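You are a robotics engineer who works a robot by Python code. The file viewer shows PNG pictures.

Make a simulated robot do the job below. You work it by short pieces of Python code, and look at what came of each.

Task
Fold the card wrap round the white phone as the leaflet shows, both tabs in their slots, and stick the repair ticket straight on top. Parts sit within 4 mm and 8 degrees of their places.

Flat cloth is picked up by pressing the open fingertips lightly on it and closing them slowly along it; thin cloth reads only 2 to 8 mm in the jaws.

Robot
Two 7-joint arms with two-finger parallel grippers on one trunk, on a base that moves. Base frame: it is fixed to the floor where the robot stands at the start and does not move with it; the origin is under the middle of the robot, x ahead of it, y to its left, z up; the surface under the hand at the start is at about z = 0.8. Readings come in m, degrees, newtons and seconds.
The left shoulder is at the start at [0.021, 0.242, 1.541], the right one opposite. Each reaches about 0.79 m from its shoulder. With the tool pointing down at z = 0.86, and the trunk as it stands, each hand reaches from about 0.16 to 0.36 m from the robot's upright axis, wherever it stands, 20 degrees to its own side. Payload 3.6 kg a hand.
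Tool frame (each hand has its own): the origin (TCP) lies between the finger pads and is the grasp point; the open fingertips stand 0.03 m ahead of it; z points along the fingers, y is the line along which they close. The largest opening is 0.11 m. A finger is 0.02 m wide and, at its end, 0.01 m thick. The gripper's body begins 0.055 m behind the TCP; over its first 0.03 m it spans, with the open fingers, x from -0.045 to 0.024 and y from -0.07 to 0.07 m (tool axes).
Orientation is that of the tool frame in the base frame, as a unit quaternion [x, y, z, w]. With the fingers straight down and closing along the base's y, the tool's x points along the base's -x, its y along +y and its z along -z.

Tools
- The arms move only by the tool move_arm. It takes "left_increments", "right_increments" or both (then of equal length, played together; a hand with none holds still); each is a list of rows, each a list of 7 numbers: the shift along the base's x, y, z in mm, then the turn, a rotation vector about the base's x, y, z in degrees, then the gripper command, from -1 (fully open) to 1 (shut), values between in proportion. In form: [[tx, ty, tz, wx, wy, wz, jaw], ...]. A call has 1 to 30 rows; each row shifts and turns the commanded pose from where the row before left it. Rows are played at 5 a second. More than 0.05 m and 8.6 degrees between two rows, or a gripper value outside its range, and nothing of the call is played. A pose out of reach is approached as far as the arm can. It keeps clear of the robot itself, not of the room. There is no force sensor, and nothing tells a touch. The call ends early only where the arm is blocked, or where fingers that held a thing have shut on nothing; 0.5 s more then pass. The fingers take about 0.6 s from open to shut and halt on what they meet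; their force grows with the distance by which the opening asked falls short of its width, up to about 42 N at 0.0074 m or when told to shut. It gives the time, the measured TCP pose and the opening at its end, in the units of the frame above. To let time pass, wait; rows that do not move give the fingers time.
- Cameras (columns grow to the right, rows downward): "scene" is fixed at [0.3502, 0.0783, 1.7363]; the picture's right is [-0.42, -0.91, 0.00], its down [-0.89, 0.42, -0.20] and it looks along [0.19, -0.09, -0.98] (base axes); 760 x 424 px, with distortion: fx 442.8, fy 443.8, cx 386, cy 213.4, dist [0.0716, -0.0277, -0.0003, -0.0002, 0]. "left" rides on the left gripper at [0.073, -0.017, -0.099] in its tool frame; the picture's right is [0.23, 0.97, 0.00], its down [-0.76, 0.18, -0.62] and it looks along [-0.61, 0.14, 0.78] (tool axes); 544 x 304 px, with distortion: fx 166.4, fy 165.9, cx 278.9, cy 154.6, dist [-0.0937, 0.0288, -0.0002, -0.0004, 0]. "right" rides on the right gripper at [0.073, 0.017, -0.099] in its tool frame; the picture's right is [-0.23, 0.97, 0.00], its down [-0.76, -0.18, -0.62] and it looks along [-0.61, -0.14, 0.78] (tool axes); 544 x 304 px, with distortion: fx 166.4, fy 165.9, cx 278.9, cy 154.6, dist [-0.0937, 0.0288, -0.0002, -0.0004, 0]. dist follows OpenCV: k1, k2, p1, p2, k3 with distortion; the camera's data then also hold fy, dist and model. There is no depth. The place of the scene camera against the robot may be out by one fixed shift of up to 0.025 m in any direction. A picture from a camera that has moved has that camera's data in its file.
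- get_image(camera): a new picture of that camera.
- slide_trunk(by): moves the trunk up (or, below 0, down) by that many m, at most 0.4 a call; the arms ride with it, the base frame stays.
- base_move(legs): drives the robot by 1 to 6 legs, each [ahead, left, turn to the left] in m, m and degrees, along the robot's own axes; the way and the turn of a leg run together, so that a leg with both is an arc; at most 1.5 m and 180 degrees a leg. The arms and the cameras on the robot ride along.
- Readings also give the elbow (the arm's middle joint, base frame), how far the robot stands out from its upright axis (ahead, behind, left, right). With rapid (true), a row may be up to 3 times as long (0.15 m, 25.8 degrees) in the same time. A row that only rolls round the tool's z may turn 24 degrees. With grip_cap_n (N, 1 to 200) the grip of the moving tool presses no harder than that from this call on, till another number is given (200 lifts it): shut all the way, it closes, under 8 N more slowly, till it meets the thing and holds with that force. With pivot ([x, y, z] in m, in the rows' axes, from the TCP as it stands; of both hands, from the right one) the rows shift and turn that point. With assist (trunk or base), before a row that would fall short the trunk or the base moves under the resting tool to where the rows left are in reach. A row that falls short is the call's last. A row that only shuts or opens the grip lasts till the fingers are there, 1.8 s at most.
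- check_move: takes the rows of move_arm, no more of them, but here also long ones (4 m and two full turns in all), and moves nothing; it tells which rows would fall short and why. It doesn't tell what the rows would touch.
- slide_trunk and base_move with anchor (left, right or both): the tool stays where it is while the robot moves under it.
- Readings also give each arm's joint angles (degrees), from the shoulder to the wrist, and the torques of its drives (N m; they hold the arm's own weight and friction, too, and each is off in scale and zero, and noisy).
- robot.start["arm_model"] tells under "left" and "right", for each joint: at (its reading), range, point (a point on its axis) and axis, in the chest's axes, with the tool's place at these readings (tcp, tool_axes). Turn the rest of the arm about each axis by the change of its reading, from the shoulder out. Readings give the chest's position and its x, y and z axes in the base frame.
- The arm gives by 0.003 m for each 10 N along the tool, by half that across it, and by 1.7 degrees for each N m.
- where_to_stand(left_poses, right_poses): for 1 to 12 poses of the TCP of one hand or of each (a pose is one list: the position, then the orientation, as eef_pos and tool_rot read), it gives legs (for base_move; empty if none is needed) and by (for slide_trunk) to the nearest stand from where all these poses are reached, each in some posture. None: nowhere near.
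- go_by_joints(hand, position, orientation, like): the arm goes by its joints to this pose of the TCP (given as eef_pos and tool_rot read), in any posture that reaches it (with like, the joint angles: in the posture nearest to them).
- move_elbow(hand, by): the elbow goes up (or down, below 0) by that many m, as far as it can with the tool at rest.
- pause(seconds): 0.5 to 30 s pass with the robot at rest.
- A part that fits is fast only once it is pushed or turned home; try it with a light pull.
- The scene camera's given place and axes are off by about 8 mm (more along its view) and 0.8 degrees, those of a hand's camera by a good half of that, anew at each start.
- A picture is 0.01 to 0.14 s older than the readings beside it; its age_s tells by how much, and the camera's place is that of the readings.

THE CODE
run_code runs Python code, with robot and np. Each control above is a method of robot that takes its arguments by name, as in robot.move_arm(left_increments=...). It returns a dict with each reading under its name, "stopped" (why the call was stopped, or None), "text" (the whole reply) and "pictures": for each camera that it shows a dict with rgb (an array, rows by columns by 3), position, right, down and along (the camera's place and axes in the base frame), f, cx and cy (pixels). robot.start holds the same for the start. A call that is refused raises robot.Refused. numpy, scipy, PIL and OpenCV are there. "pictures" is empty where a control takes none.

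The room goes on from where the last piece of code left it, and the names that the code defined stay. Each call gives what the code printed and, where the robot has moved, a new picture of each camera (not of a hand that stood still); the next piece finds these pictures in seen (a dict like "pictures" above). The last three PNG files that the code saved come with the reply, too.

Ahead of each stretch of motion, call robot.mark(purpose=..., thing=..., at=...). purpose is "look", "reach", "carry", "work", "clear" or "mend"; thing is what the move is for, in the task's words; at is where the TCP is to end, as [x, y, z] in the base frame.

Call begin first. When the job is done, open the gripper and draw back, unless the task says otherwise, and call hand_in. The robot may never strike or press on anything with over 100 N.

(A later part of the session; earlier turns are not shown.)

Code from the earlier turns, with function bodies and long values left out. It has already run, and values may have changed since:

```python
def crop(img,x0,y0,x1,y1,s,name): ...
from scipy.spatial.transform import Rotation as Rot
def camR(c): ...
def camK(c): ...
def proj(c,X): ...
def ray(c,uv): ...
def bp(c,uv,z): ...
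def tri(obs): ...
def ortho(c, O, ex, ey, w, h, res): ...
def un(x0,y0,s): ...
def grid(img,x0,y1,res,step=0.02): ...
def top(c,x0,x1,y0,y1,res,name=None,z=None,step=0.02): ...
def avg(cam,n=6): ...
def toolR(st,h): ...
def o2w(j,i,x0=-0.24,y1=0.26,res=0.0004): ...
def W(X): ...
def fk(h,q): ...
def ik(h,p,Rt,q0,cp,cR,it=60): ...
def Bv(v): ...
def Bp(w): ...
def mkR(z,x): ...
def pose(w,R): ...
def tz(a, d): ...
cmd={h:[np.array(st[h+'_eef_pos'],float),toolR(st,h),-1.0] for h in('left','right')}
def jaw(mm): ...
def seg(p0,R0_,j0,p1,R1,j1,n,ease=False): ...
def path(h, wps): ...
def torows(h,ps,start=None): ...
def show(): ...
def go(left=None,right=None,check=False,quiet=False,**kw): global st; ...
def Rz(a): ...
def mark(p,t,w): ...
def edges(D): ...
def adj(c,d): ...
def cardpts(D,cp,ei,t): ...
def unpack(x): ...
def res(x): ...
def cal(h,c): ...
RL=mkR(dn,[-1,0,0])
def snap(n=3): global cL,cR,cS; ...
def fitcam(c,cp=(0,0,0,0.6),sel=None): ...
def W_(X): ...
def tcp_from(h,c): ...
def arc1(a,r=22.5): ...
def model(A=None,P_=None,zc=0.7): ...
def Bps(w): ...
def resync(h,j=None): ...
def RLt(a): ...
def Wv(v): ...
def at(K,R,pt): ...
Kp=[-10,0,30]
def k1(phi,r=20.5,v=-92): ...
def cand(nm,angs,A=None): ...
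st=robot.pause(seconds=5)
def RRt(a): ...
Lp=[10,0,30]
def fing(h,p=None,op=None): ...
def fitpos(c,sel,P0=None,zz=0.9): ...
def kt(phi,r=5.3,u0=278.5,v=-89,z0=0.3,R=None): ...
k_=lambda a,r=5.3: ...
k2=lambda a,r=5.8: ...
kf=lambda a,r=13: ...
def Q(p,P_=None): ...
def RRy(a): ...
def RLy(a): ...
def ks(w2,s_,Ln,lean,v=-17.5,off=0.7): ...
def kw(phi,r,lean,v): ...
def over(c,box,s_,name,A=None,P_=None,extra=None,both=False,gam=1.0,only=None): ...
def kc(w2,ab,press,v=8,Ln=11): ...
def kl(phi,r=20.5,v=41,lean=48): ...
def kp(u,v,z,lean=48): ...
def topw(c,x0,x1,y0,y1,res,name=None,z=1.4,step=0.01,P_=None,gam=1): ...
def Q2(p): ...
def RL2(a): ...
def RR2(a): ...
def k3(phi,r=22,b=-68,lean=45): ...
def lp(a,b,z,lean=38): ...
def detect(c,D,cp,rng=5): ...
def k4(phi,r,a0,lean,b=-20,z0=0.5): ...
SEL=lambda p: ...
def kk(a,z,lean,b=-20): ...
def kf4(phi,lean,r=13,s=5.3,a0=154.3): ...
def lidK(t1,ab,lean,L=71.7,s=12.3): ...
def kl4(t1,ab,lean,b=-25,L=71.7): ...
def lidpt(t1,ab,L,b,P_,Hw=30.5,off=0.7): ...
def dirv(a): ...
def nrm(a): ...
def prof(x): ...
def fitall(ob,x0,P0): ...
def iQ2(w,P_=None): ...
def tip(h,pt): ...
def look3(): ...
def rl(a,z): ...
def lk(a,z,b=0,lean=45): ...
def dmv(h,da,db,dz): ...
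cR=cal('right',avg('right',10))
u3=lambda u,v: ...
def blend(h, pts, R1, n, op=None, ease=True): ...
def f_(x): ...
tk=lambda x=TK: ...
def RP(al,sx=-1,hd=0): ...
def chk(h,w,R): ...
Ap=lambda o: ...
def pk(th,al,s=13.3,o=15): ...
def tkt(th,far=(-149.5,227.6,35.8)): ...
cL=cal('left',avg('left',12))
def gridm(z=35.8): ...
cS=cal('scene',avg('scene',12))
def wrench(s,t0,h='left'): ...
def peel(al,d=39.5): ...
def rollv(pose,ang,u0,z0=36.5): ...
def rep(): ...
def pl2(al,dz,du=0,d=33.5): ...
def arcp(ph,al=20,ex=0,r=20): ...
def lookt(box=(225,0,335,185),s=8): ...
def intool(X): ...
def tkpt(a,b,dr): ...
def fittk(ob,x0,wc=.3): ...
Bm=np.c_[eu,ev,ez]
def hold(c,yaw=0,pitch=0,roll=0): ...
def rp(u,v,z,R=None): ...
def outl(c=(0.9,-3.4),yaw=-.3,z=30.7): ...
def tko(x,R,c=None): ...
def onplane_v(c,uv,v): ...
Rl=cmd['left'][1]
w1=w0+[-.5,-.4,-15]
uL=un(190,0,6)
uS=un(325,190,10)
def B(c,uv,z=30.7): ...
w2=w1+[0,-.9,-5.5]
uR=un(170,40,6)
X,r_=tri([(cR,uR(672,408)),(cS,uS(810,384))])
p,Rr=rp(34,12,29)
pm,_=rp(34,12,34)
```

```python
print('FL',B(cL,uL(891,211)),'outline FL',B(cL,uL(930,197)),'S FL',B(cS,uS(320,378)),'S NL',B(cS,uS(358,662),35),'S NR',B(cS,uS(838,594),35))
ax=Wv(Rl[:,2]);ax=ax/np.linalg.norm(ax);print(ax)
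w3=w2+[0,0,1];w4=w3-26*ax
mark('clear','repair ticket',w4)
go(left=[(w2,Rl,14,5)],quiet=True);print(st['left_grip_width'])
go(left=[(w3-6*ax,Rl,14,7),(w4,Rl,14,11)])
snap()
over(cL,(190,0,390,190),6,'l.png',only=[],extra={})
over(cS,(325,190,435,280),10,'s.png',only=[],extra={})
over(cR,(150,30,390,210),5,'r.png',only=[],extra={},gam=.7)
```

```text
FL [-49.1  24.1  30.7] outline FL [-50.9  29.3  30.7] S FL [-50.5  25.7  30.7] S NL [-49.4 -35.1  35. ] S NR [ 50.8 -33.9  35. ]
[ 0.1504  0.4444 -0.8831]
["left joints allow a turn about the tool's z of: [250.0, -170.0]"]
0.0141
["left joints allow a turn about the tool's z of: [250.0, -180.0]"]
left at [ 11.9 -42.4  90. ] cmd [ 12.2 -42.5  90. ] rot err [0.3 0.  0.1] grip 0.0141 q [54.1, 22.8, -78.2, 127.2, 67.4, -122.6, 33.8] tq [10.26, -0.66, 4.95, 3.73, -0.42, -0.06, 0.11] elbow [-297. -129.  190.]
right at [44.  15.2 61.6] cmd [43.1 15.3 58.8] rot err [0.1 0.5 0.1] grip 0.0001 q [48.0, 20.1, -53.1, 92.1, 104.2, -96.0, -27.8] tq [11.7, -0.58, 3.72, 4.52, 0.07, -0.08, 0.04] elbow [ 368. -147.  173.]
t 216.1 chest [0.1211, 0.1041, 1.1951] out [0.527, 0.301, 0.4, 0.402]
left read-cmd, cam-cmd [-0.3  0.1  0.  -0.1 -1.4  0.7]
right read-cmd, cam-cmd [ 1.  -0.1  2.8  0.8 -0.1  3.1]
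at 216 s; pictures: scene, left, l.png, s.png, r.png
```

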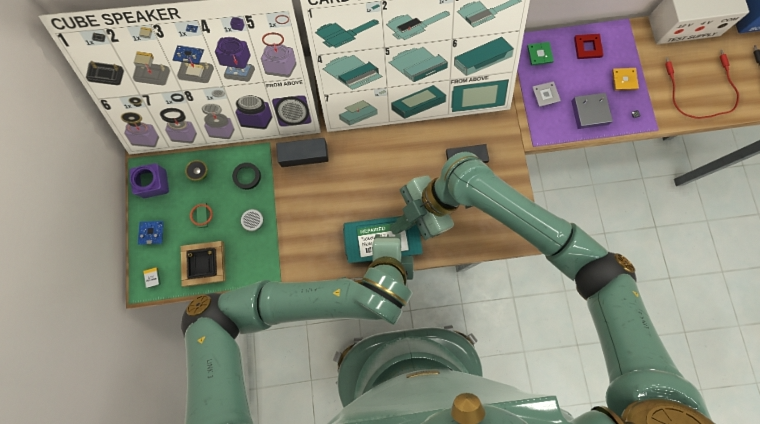

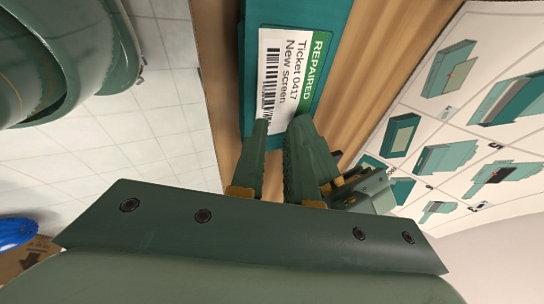

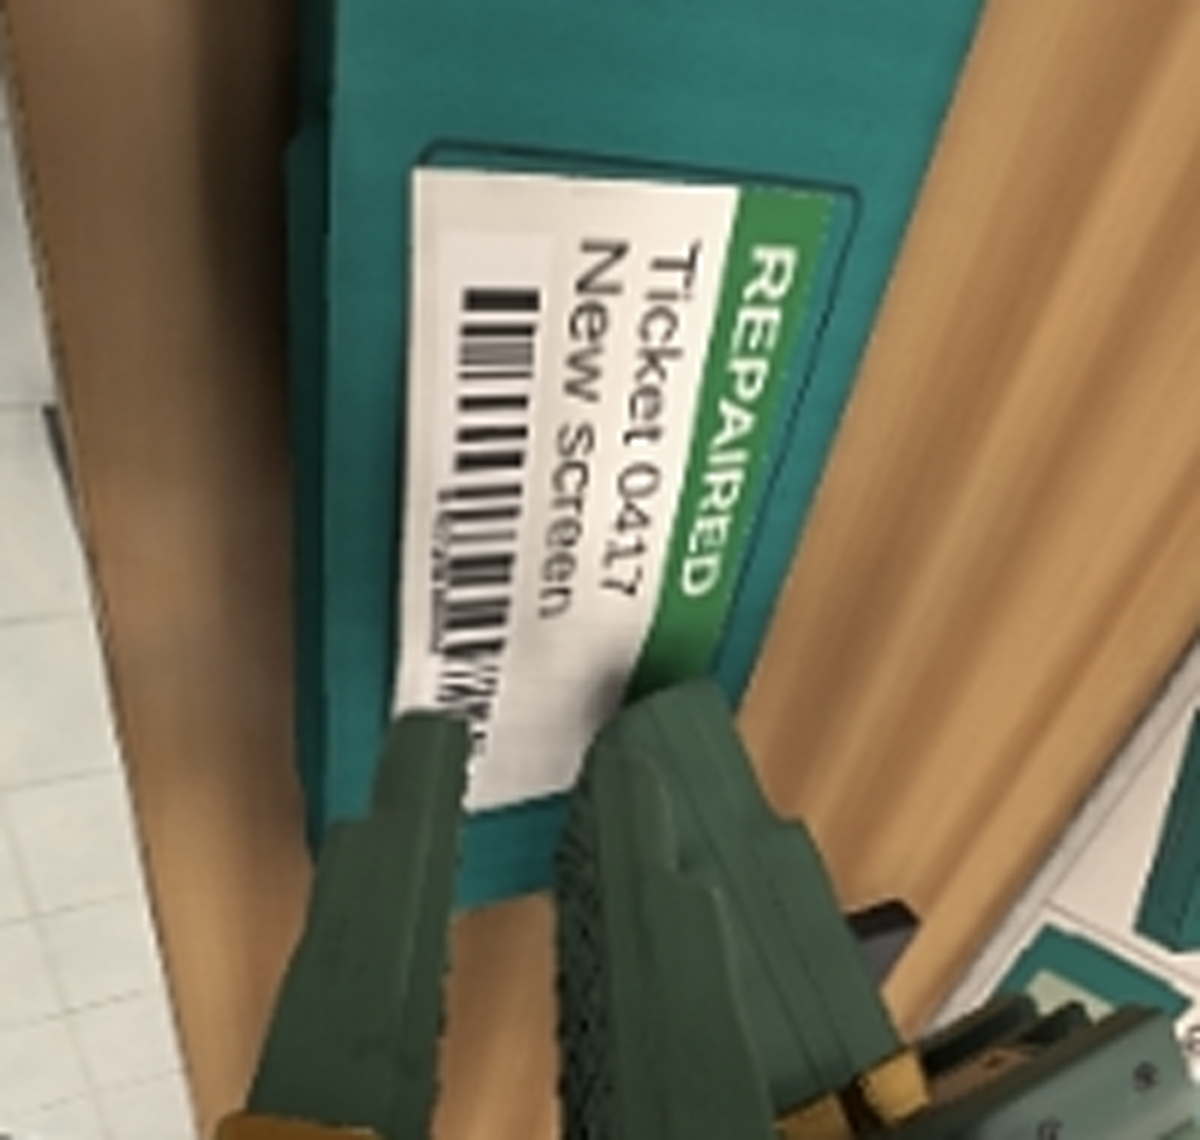

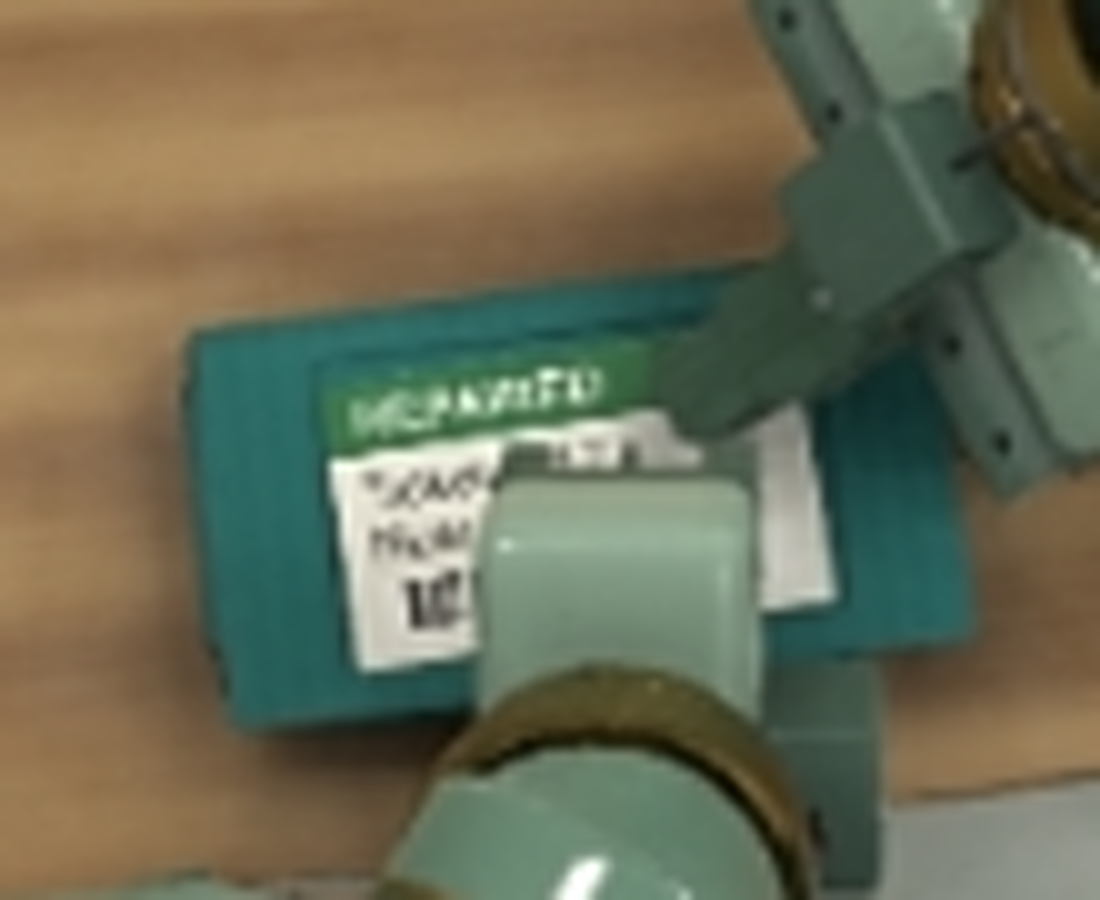

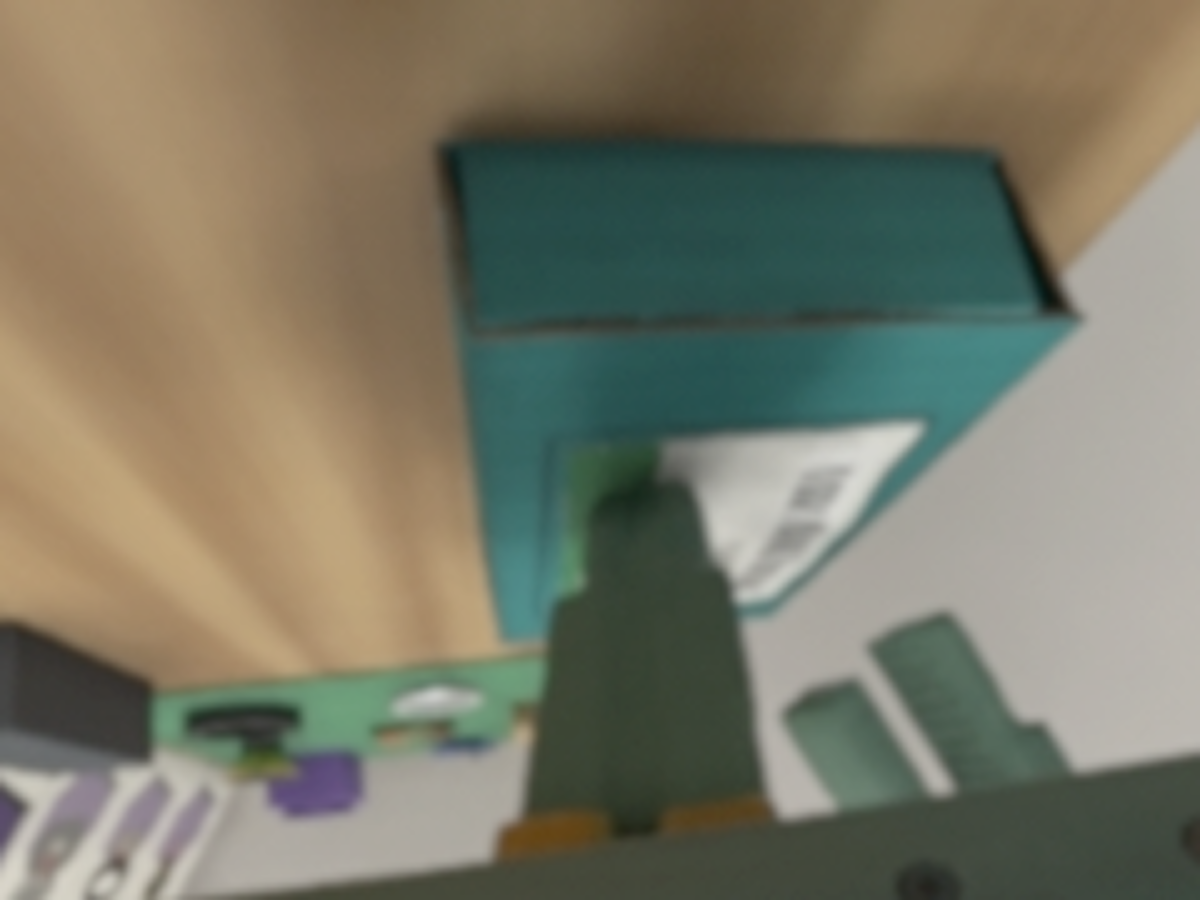

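```python
topw(cL,-100,100,-70,70,.15,'l.png',z=31)
topw(cS,-100,100,-70,70,.15,'s.png',z=31)
print('L NL',B(cL,uL(412,168)),'FL',B(cL,uL(833,193)),'outline NL',B(cL,uL(421,139)),'FL',B(cL,uL(864,187)))
print('S NL',B(cS,uS(360,673)),'FL',B(cS,uS(318,385)),'NR',B(cS,uS(838,598)),'bandR',B(cS,uS(803,388)))
```

```text
L NL [-48.3 -37.4  30.7] FL [-49.8  23.2  30.7] outline NL [-51.1 -36.6  30.7] FL [-50.9  28.3  30.7]
S NL [-49.4 -36.9  30.7] FL [-51.1  24.3  30.7] NR [ 51.  -34.2  30.7] bandR [49.8 10.5 30.7]
at 216 s; pictures: l.png, s.png
```

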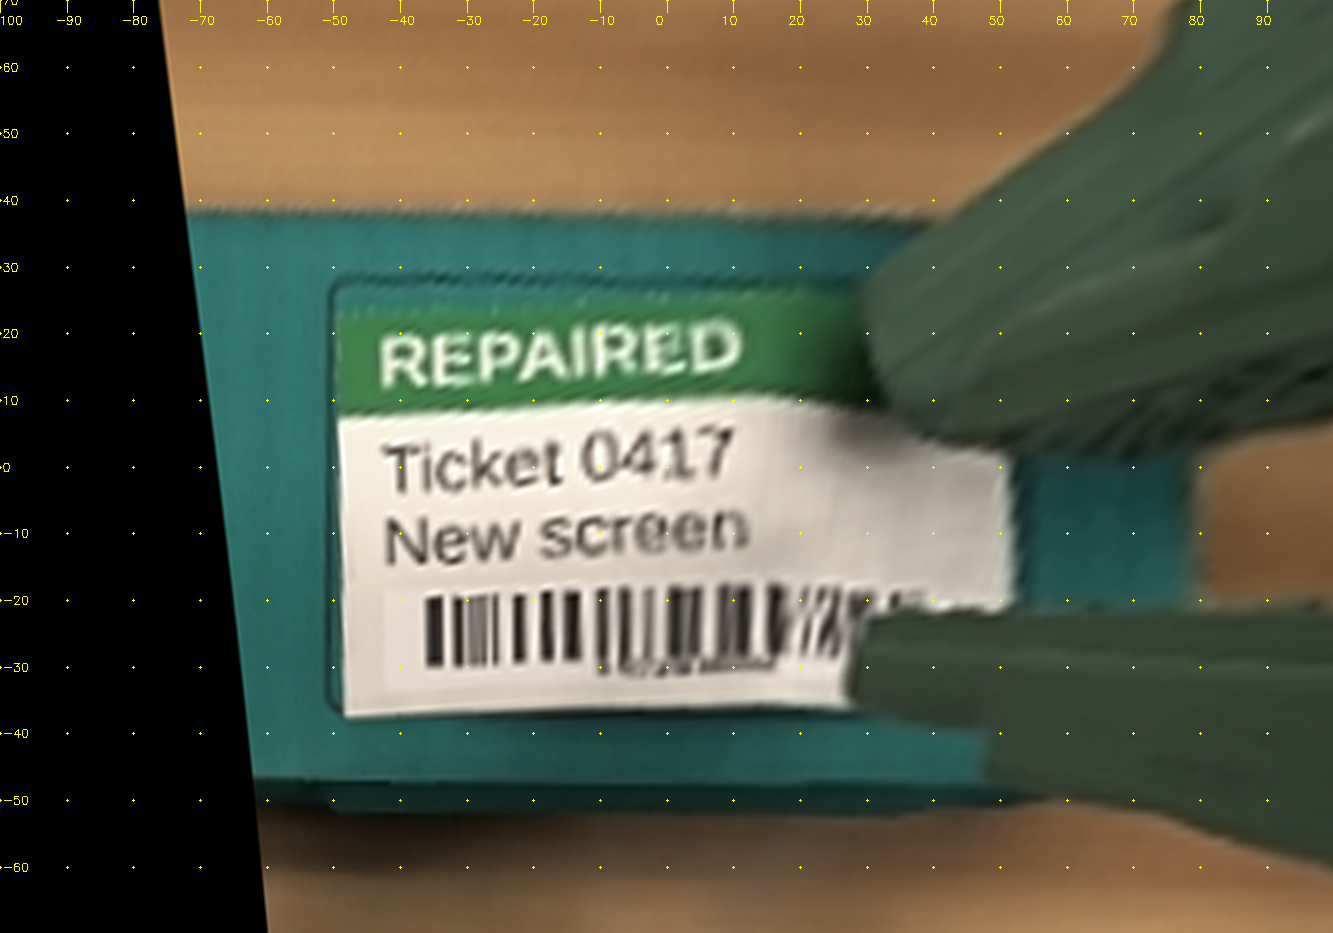

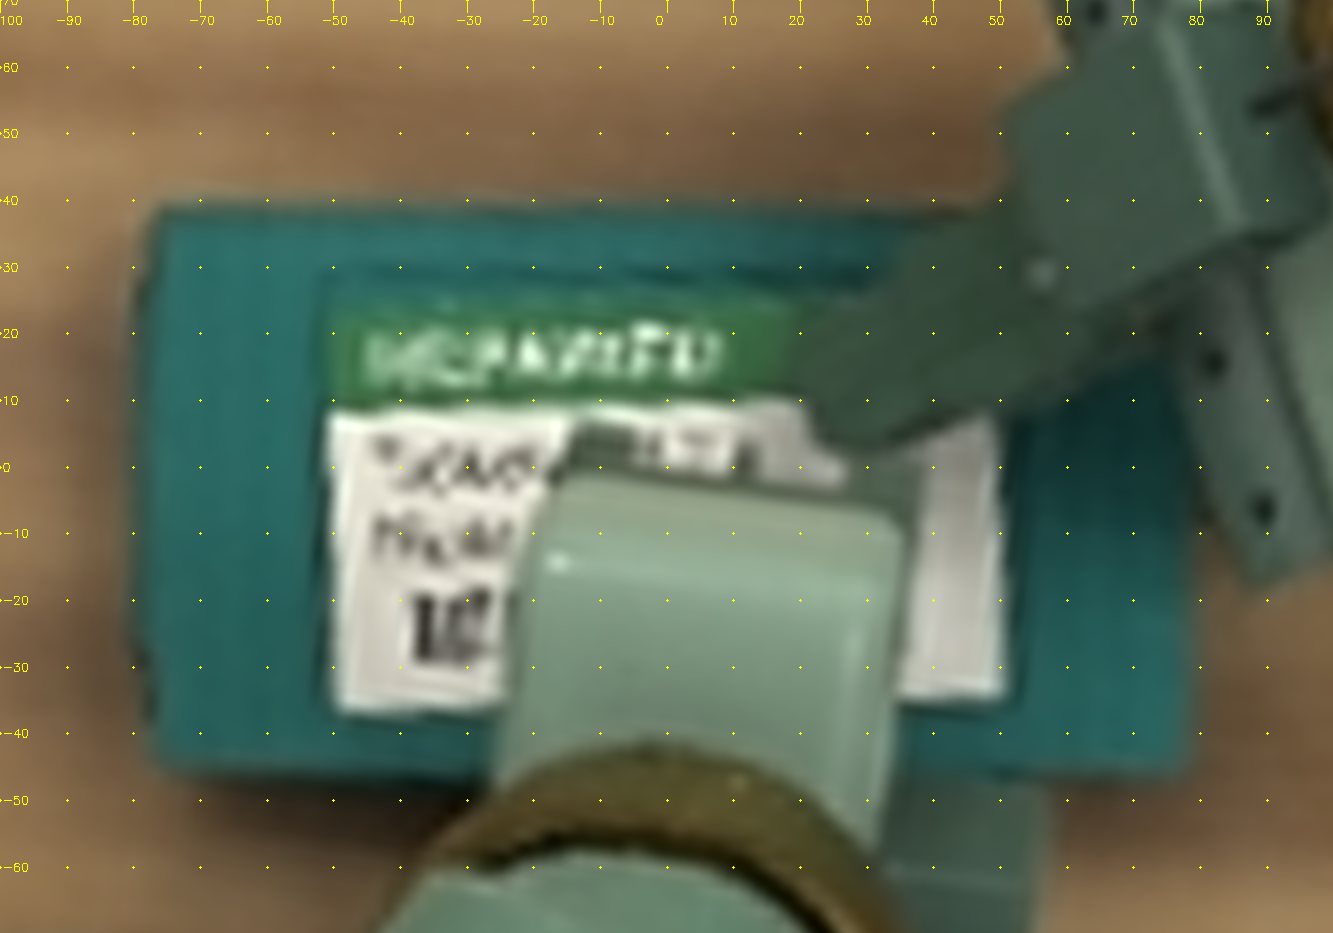

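```python
print(Kp,Lp); print(np.round([Wv(RL[:,i]) for i in range(3)],2))
RV=Rz(1.5)@RL
def lp(u,z,dv=0): return np.array([u,-5.2+.028*u+dv,z+30])
wl=blend('left',[lp(-15,62,-22),lp(-40,52,-9),lp(-40,36,-4)],RV,6,14)
go(left=wl+[(lp(-40,29.3),RV,14,5),(lp(40,29.3),RV,14,30)],check=True)
```

```text
[-10, 0, 30] [10, 0, 30]
[[-1. -0.  0.]
 [ 0.  1.  0.]
 [ 0.  0. -1.]]
11 every row is in reach
at 216 s; pictures: scene
```

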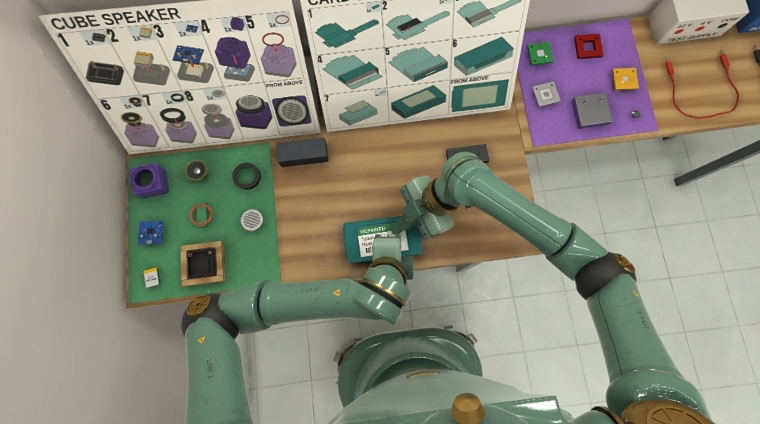

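```python
wl=blend('left',[lp(-15,62,-22),lp(-40,52,-8),lp(-40,36,-2.5)],RV,6,14)
mark('work','repair ticket',lp(-40,29.5,1))
go(left=wl+[(lp(-40,32,-1.5),RV,14,5),(lp(-40,30.5,.5),RV,14,5),(lp(-40,29.5,1),RV,14,5)])
snap()
topw(cL,-100,100,-70,70,.15,'l.png',z=31)
over(cR,(150,30,390,210),5,'r.png',only=[],extra={},gam=.7)
over(cL,(170,20,400,210),5,'l2.png',only=[],extra={})
```

```text
["left joints allow a turn about the tool's z of: [210.0, -140.0]"]
left at [-41.4  -6.1  60.9] cmd [-40.   -5.3  59.5] rot err [-0.2  0.1 -0.1] grip 0.0146 q [61.1, 24.9, -72.4, 106.4, 100.9, -122.9, 28.3] tq [12.14, 0.4, 5.55, 2.54, -0.36, 0.1, 0.04] elbow [-308. -105.  226.]
right at [44.1 15.1 61.6] cmd [43.1 15.3 58.8] rot err [0.2 0.4 0. ] grip 0.0001 q [48.0, 20.1, -53.1, 92.1, 104.1, -96.0, -27.8] tq [11.3, -0.82, 3.67, 4.86, 0.22, -0.05, 0.06] elbow [ 366. -145.  174.]
t 218.1 chest [0.1208, 0.1042, 1.1951] out [0.527, 0.301, 0.413, 0.402]
left read-cmd, cam-cmd [-1.4 -0.7  1.4 -0.9  0.1  1.9]
right read-cmd, cam-cmd [ 1.  -0.1  2.8  0.9 -0.   2.9]
at 218 s; pictures: scene, left, l.png, r.png, l2.png
```

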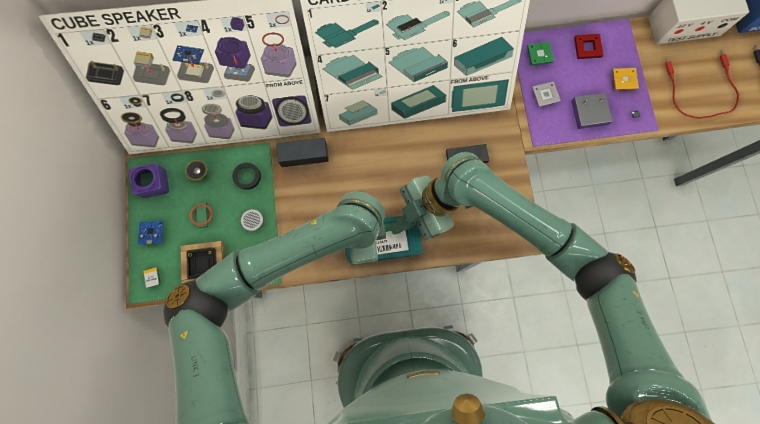

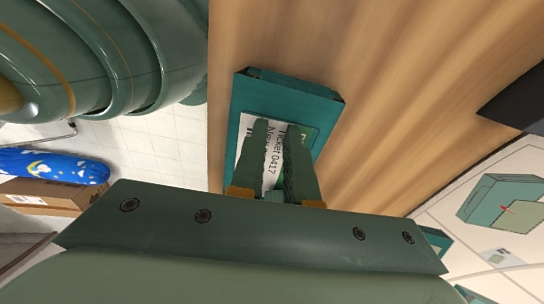

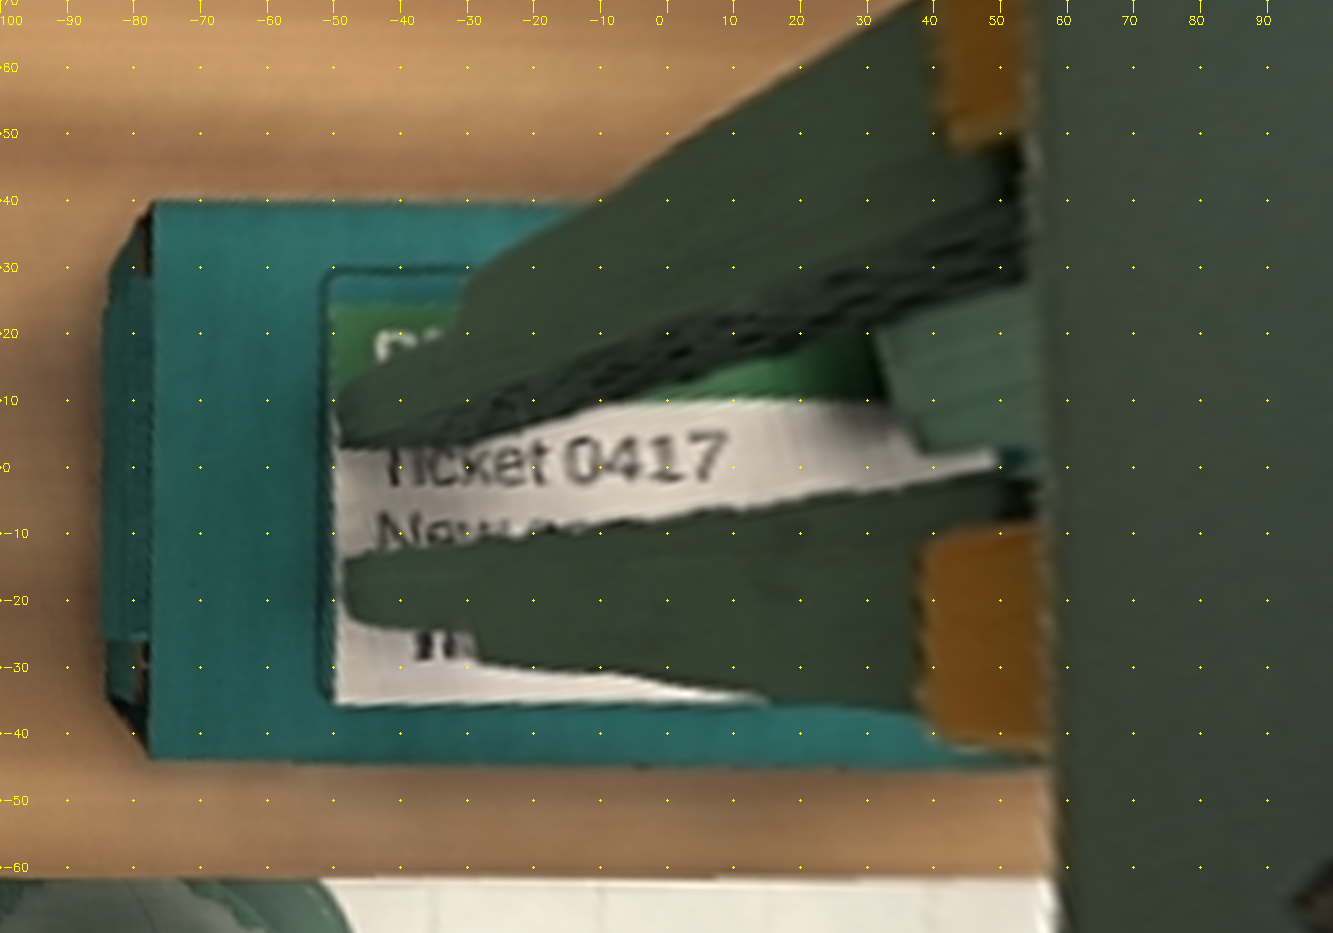

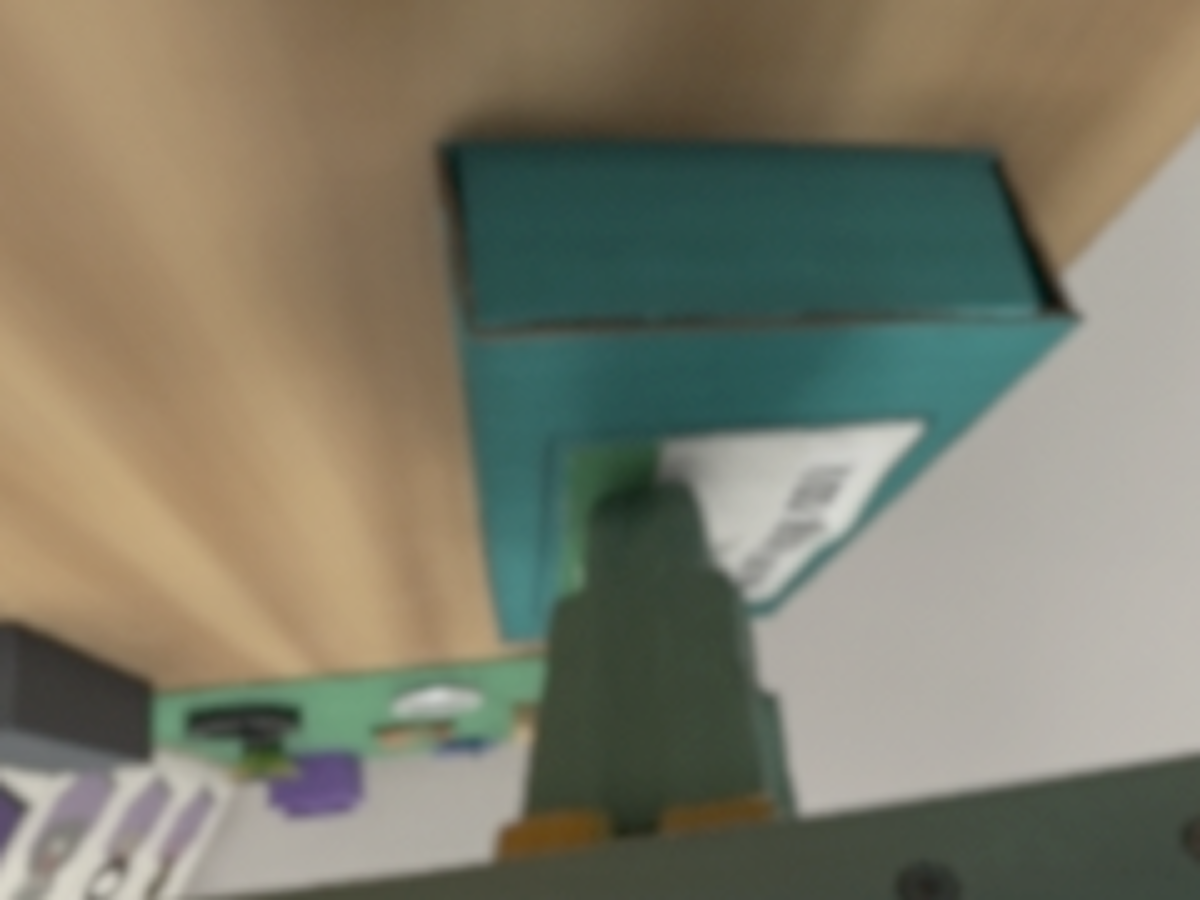

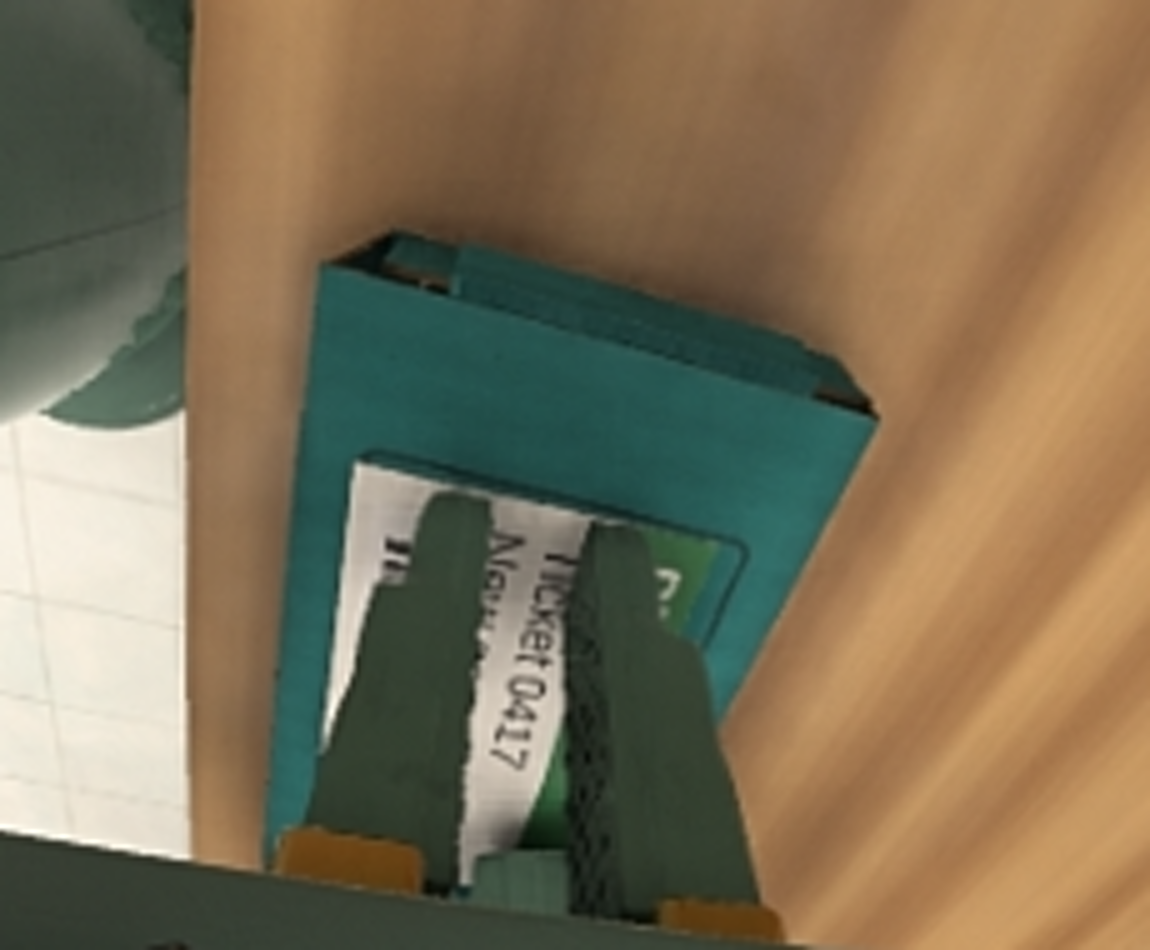

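```python
wr0=W(cmd['right'][0]);wrE=np.array([200,10,150.])
mark('clear','repair ticket',wrE)
wr=[(wr0+[1,0,7],Rr,None,10)]
_c=list(cmd['right']);cmd['right'][0]=Bp(wr0+[1,0,7])
wr+=blend('right',[wr0+[25,3,55],wrE],Rz(5)@RRt(30),6,lambda t:max(14,60*t));cmd['right']=_c
go(left=[(lp(-40,29.0,1),RV,14,5)],right=wr,quiet=True)
def presses(us,op,u0):
    out=[]
    for u in us:
        out+=[(lp(u0,36.5),RV,None,10),(lp((u+u0)/2,40),RV,op,25),(lp(u,36),RV,op,25),(lp(u,31.5),RV,op,10),(lp(u,29),RV,op,10),(lp(u,29),RV,op,10)];u0=u
    return out
mark('work','repair ticket',lp(40,29))
go(left=presses([-20,0,20,40],14,-40))
snap()
topw(cL,-100,100,-70,70,.15,'l.png',z=31)
over(cL,(150,0,400,200),5,'l2.png',only=[],extra={})
```

```text
["left joints allow a turn about the tool's z of: [210.0, -140.0]", "right joints allow a turn about the tool's z of: [190.0, -190.0]"]
["left joints allow a turn about the tool's z of: [210.0, -140.0]"]
left at [39.9 -2.6 61.2] cmd [40.  -4.1 59. ] rot err [-0.1  0.1  0.2] grip 0.0139 q [63.2, 11.1, -74.9, 96.1, 99.6, -123.9, 32.6] tq [11.92, -1.55, 5.23, 2.59, -0.33, 0.25, 0.02] elbow [-236.  -89.  222.]
right at [200.1   9.6 150.6] cmd [200.  10. 150.] rot err [-0.  -0.   0.2] grip 0.0597 q [53.2, 47.6, -47.3, 113.6, 117.6, -101.6, -10.8] tq [11.81, 2.98, 6.8, 3.79, 0.37, 0.43, -0.03] elbow [ 495. -178.  246.]
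t 224.8 chest [0.1205, 0.1033, 1.1942] out [0.495, 0.301, 0.334, 0.535]
left read-cmd, cam-cmd [-0.1  1.5  2.2 -1.7 -1.   2.6]
right read-cmd, cam-cmd [ 0.1 -0.4  0.6  0.  -0.5  0.8]
at 225 s; pictures: scene, right, left, l.png, l2.png
```

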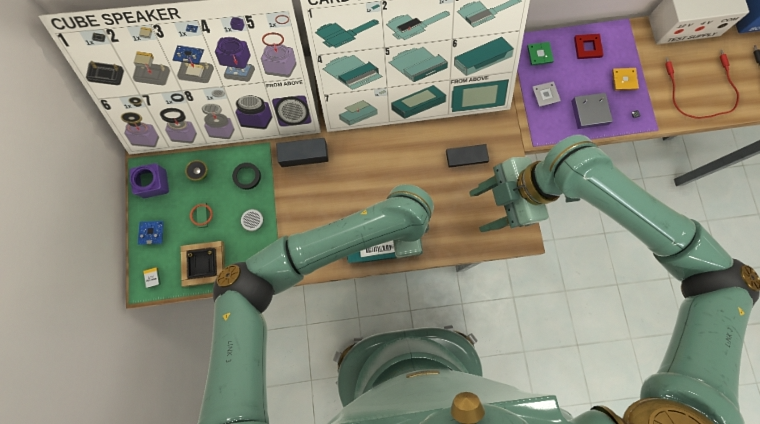

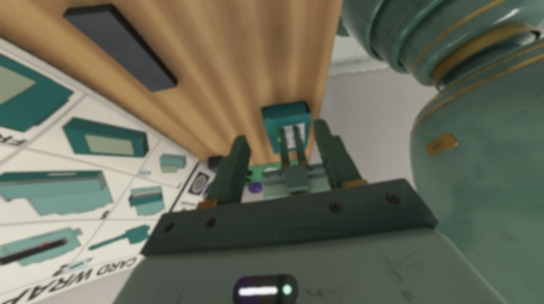

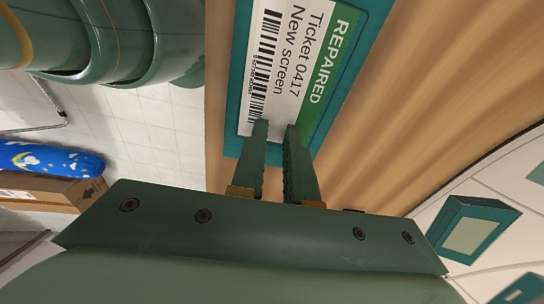

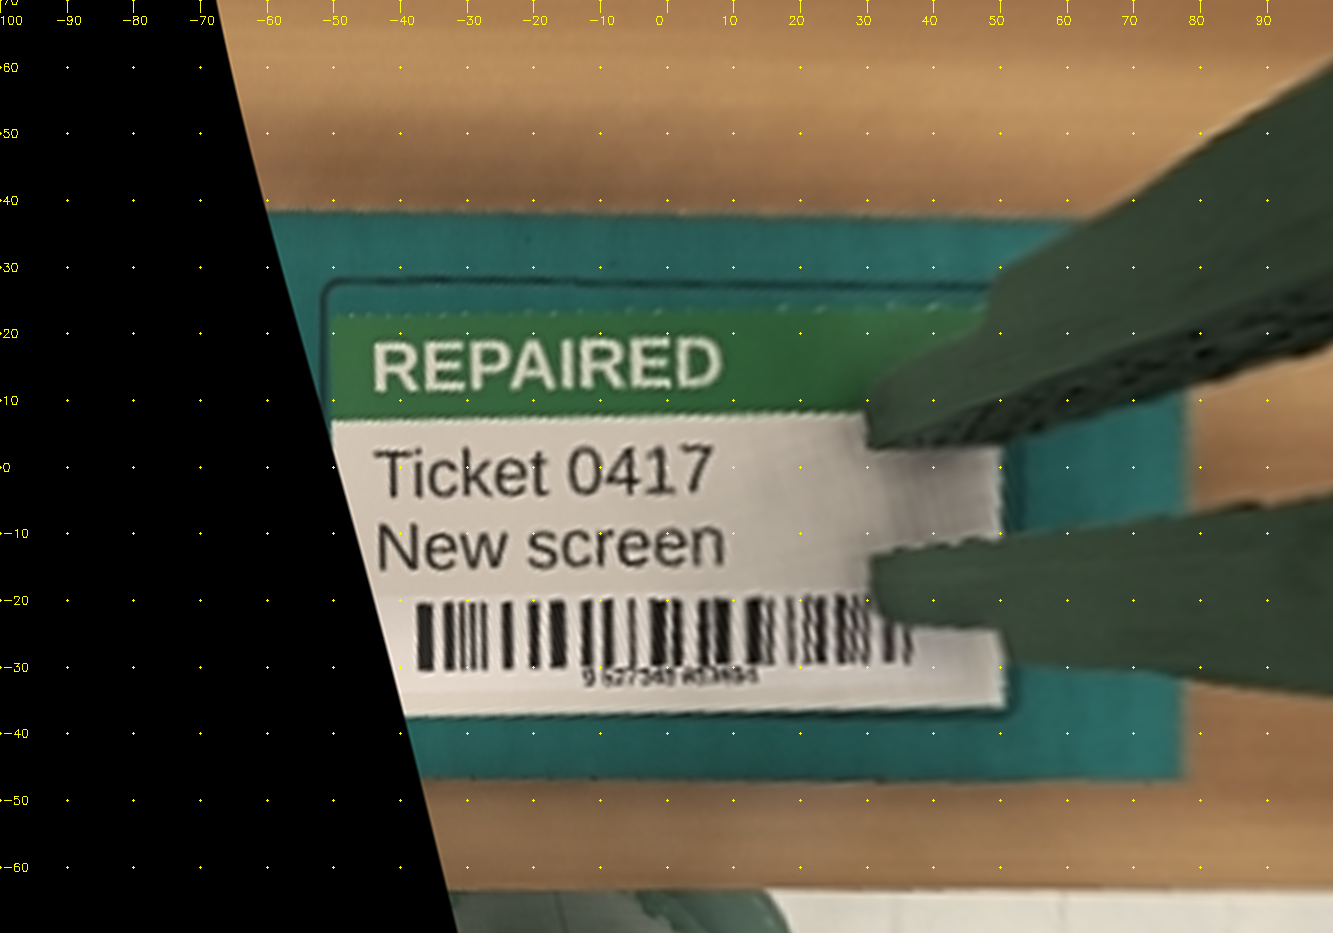

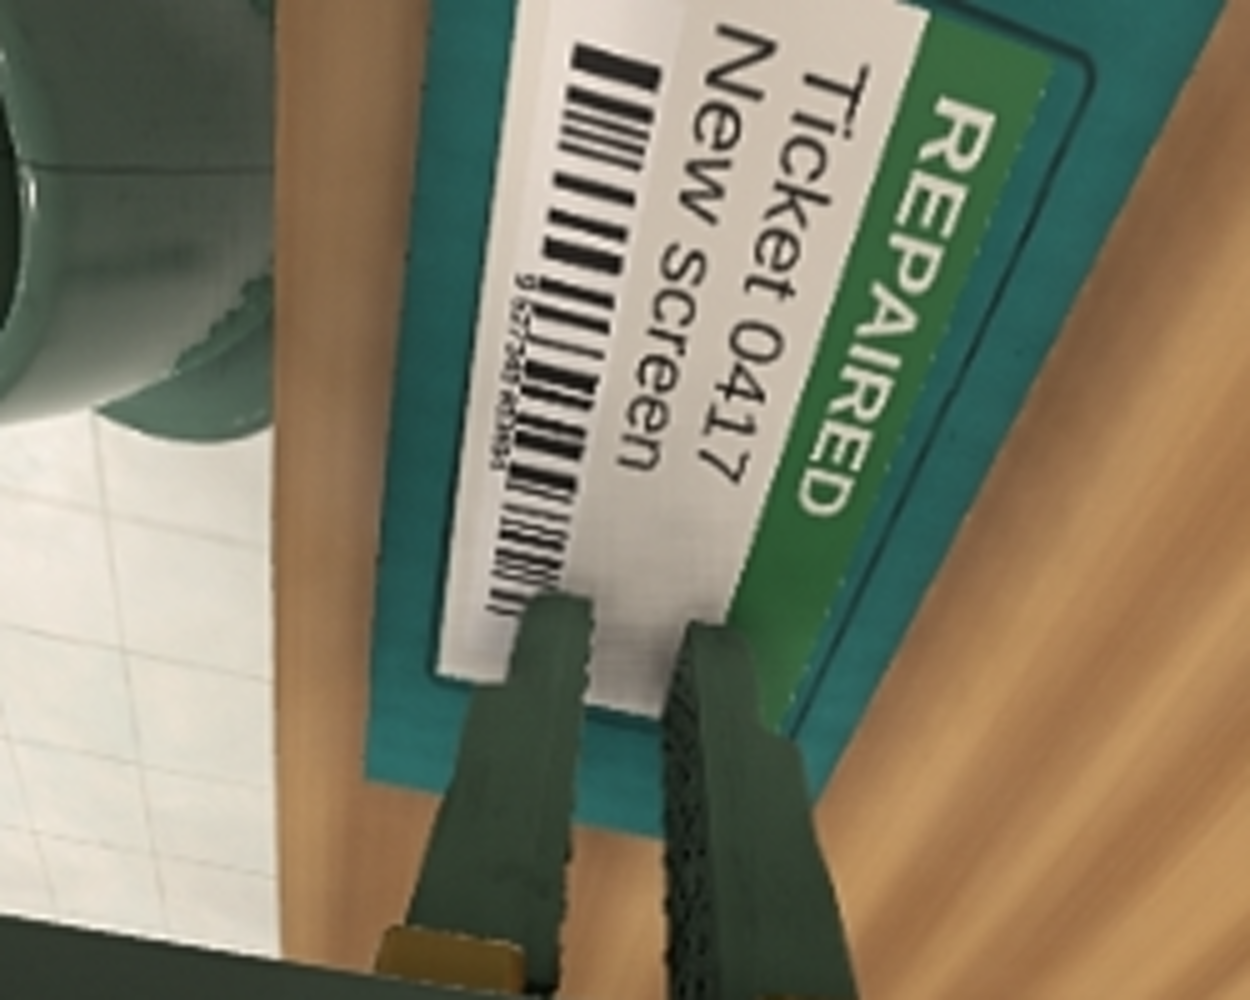

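```python
mark('work','repair ticket',lp(-30,29))
wl=[(lp(40,36.5),RV,14,10),(lp(38,41),RV,14,25),(lp(35,42),RV,0,25),(lp(32,40),RV,0,25),(lp(30,36),RV,0,25),(lp(30,31.5),RV,0,10),(lp(30,29),RV,0,10),(lp(30,29),RV,0,10)]+presses([0,-30],0,30)
go(left=wl)
snap()
over(cL,(150,0,400,200),5,'l2.png',only=[],extra={})
wE=np.array([-170,-10,165.])
_c=list(cmd['left']);cmd['left'][0]=Bp(lp(-30,38))
wl=[(lp(-30,38),RV,0,10)]+blend('left',[lp(-45,105),wE],RLt(20),7,lambda t:max(14,109*t));cmd['left']=_c
go(left=wl,check=True)
```

```text
["left joints allow a turn about the tool's z of: [210.0, -140.0]"]
left at [-30.1  -5.1  61.6] cmd [-30.  -6.  59.] rot err [-0.1  0.1  0.1] grip 0.0002 q [61.3, 23.3, -72.8, 105.8, 100.6, -123.3, 29.5] tq [10.99, 0.03, 4.11, 3.51, 0.31, 0.43, 0.11] elbow [-299. -104.  222.]
right at [200.2   9.8 150.5] cmd [200.  10. 150.] rot err [-0.  -0.   0.2] grip 0.0597 q [53.2, 47.5, -47.3, 113.6, 117.5, -101.5, -10.8] tq [11.94, 2.57, 6.86, 3.57, 0.38, 0.42, -0.03] elbow [ 495. -178.  246.]
t 228.9 chest [0.1205, 0.1033, 1.1945] out [0.495, 0.301, 0.404, 0.535]
left read-cmd, cam-cmd [-0.1  1.   2.6 -0.8 -1.7  2.1]
right read-cmd, cam-cmd [ 0.2 -0.2  0.5  0.  -0.5  0.7]
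8 every row is in reach
at 229 s; pictures: scene, left, l2.png
```

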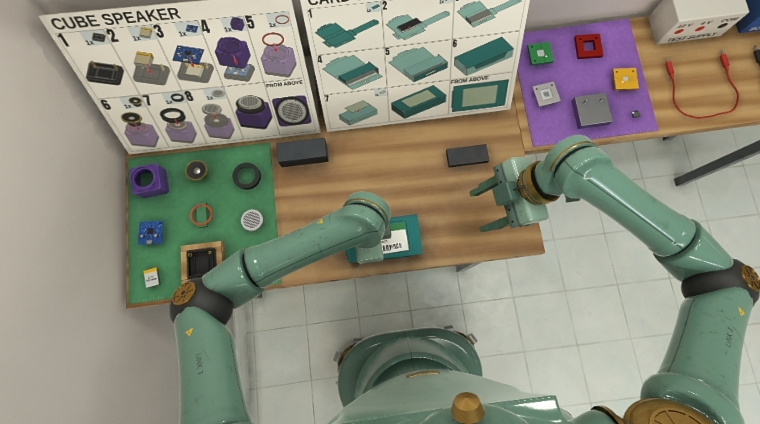

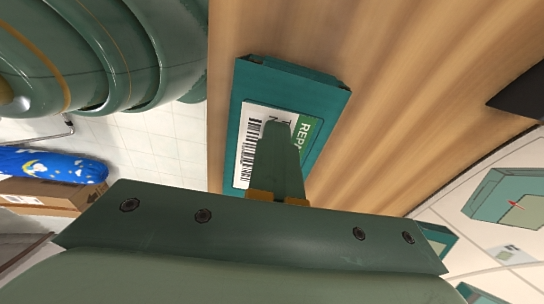

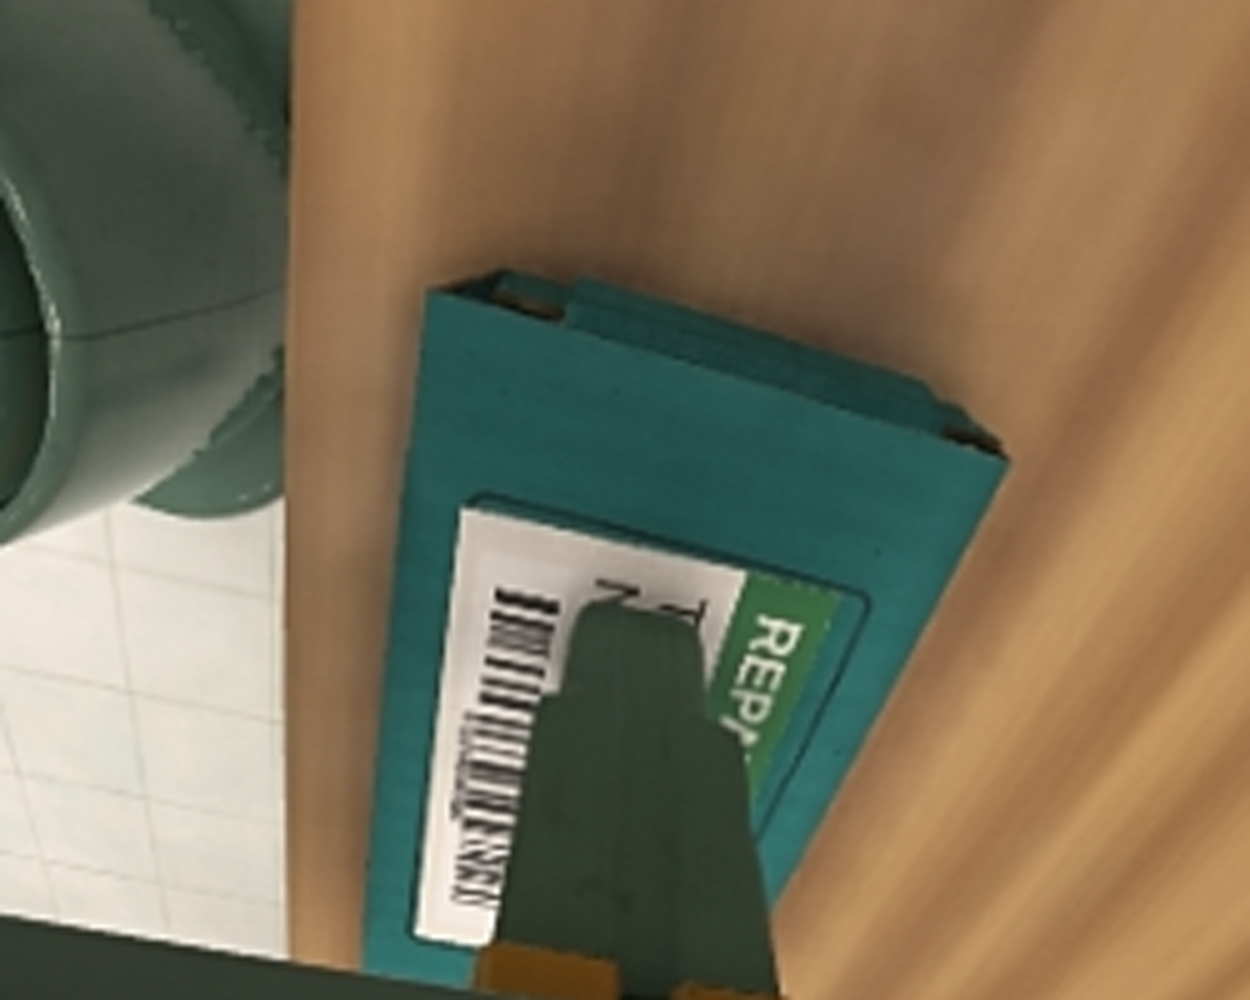

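```python
wE=np.array([-135,-80,135.]);RE=Bm@Rot.from_euler('x',18,degrees=True).as_matrix()@Bm.T@RL
print(np.round([Wv(RE[:,i]) for i in range(3)],2))
_c=list(cmd['left']);cmd['left'][0]=Bp(lp(-30,38))
wl=[(lp(-30,38),RV,0,10)]+blend('left',[lp(-42,95,-8),wE],RE,7,lambda t:max(14,109.9*t));cmd['left']=_c
wr=[(None,None,60+49.9*(i+1)/8,10) for i in range(8)]
mark('clear','card wrap with the repair ticket',wE)
go(left=wl,right=wr)
snap(5)
topw(cS,-100,100,-70,70,.15,'s.png',z=30.7)
over(cL,(210,60,400,200),6,'l.png',only=[],extra={},gam=.7)
over(cR,(230,80,350,190),9,'r.png',only=[],extra={},gam=.7)
```

```text
[[-1.   -0.   -0.  ]
 [ 0.    0.95  0.31]
 [ 0.    0.31 -0.95]]
STOP None ['left hand out of reach, approached as far as the arm can: row 8 (row 8: joint 4 at its end (1 is at the shoulder); short by 0.009 m and 1.0 degrees)', "left joints allow a turn about the tool's z of: [220.0, -130.0]", "right joints allow a turn about the tool's z of: [190.0, -190.0]"]
left at [-128.3  -74.5  134.5] cmd [-135.  -80.  135.] rot err [-1.   0.1  0.4] grip 0.1097 q [62.7, 46.8, -73.2, 143.9, 96.7, -129.0, 44.2] tq [9.75, 2.3, 4.55, 2.44, -0.26, -0.09, 0.11] elbow [-412. -151.  267.]
right at [200.8  10.3 150.1] cmd [200.  10. 150.] rot err [-0.2  0.1  0.2] grip 0.1095 q [53.1, 47.5, -47.3, 113.4, 117.7, -101.5, -10.9] tq [12.67, 3.25, 6.85, 4.09, 0.41, 0.4, 0.05] elbow [ 496. -179.  247.]
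t 231.0 chest [0.1207, 0.103, 1.1946] out [0.505, 0.301, 0.519, 0.535]
left read-cmd, cam-cmd [ 6.7  5.5 -0.5  6.1  4.5 -0.1]
right read-cmd, cam-cmd [ 0.8  0.3  0.1  0.7 -0.5  0.2]
at 231 s; pictures: scene, right, left, s.png, l.png, r.png
```

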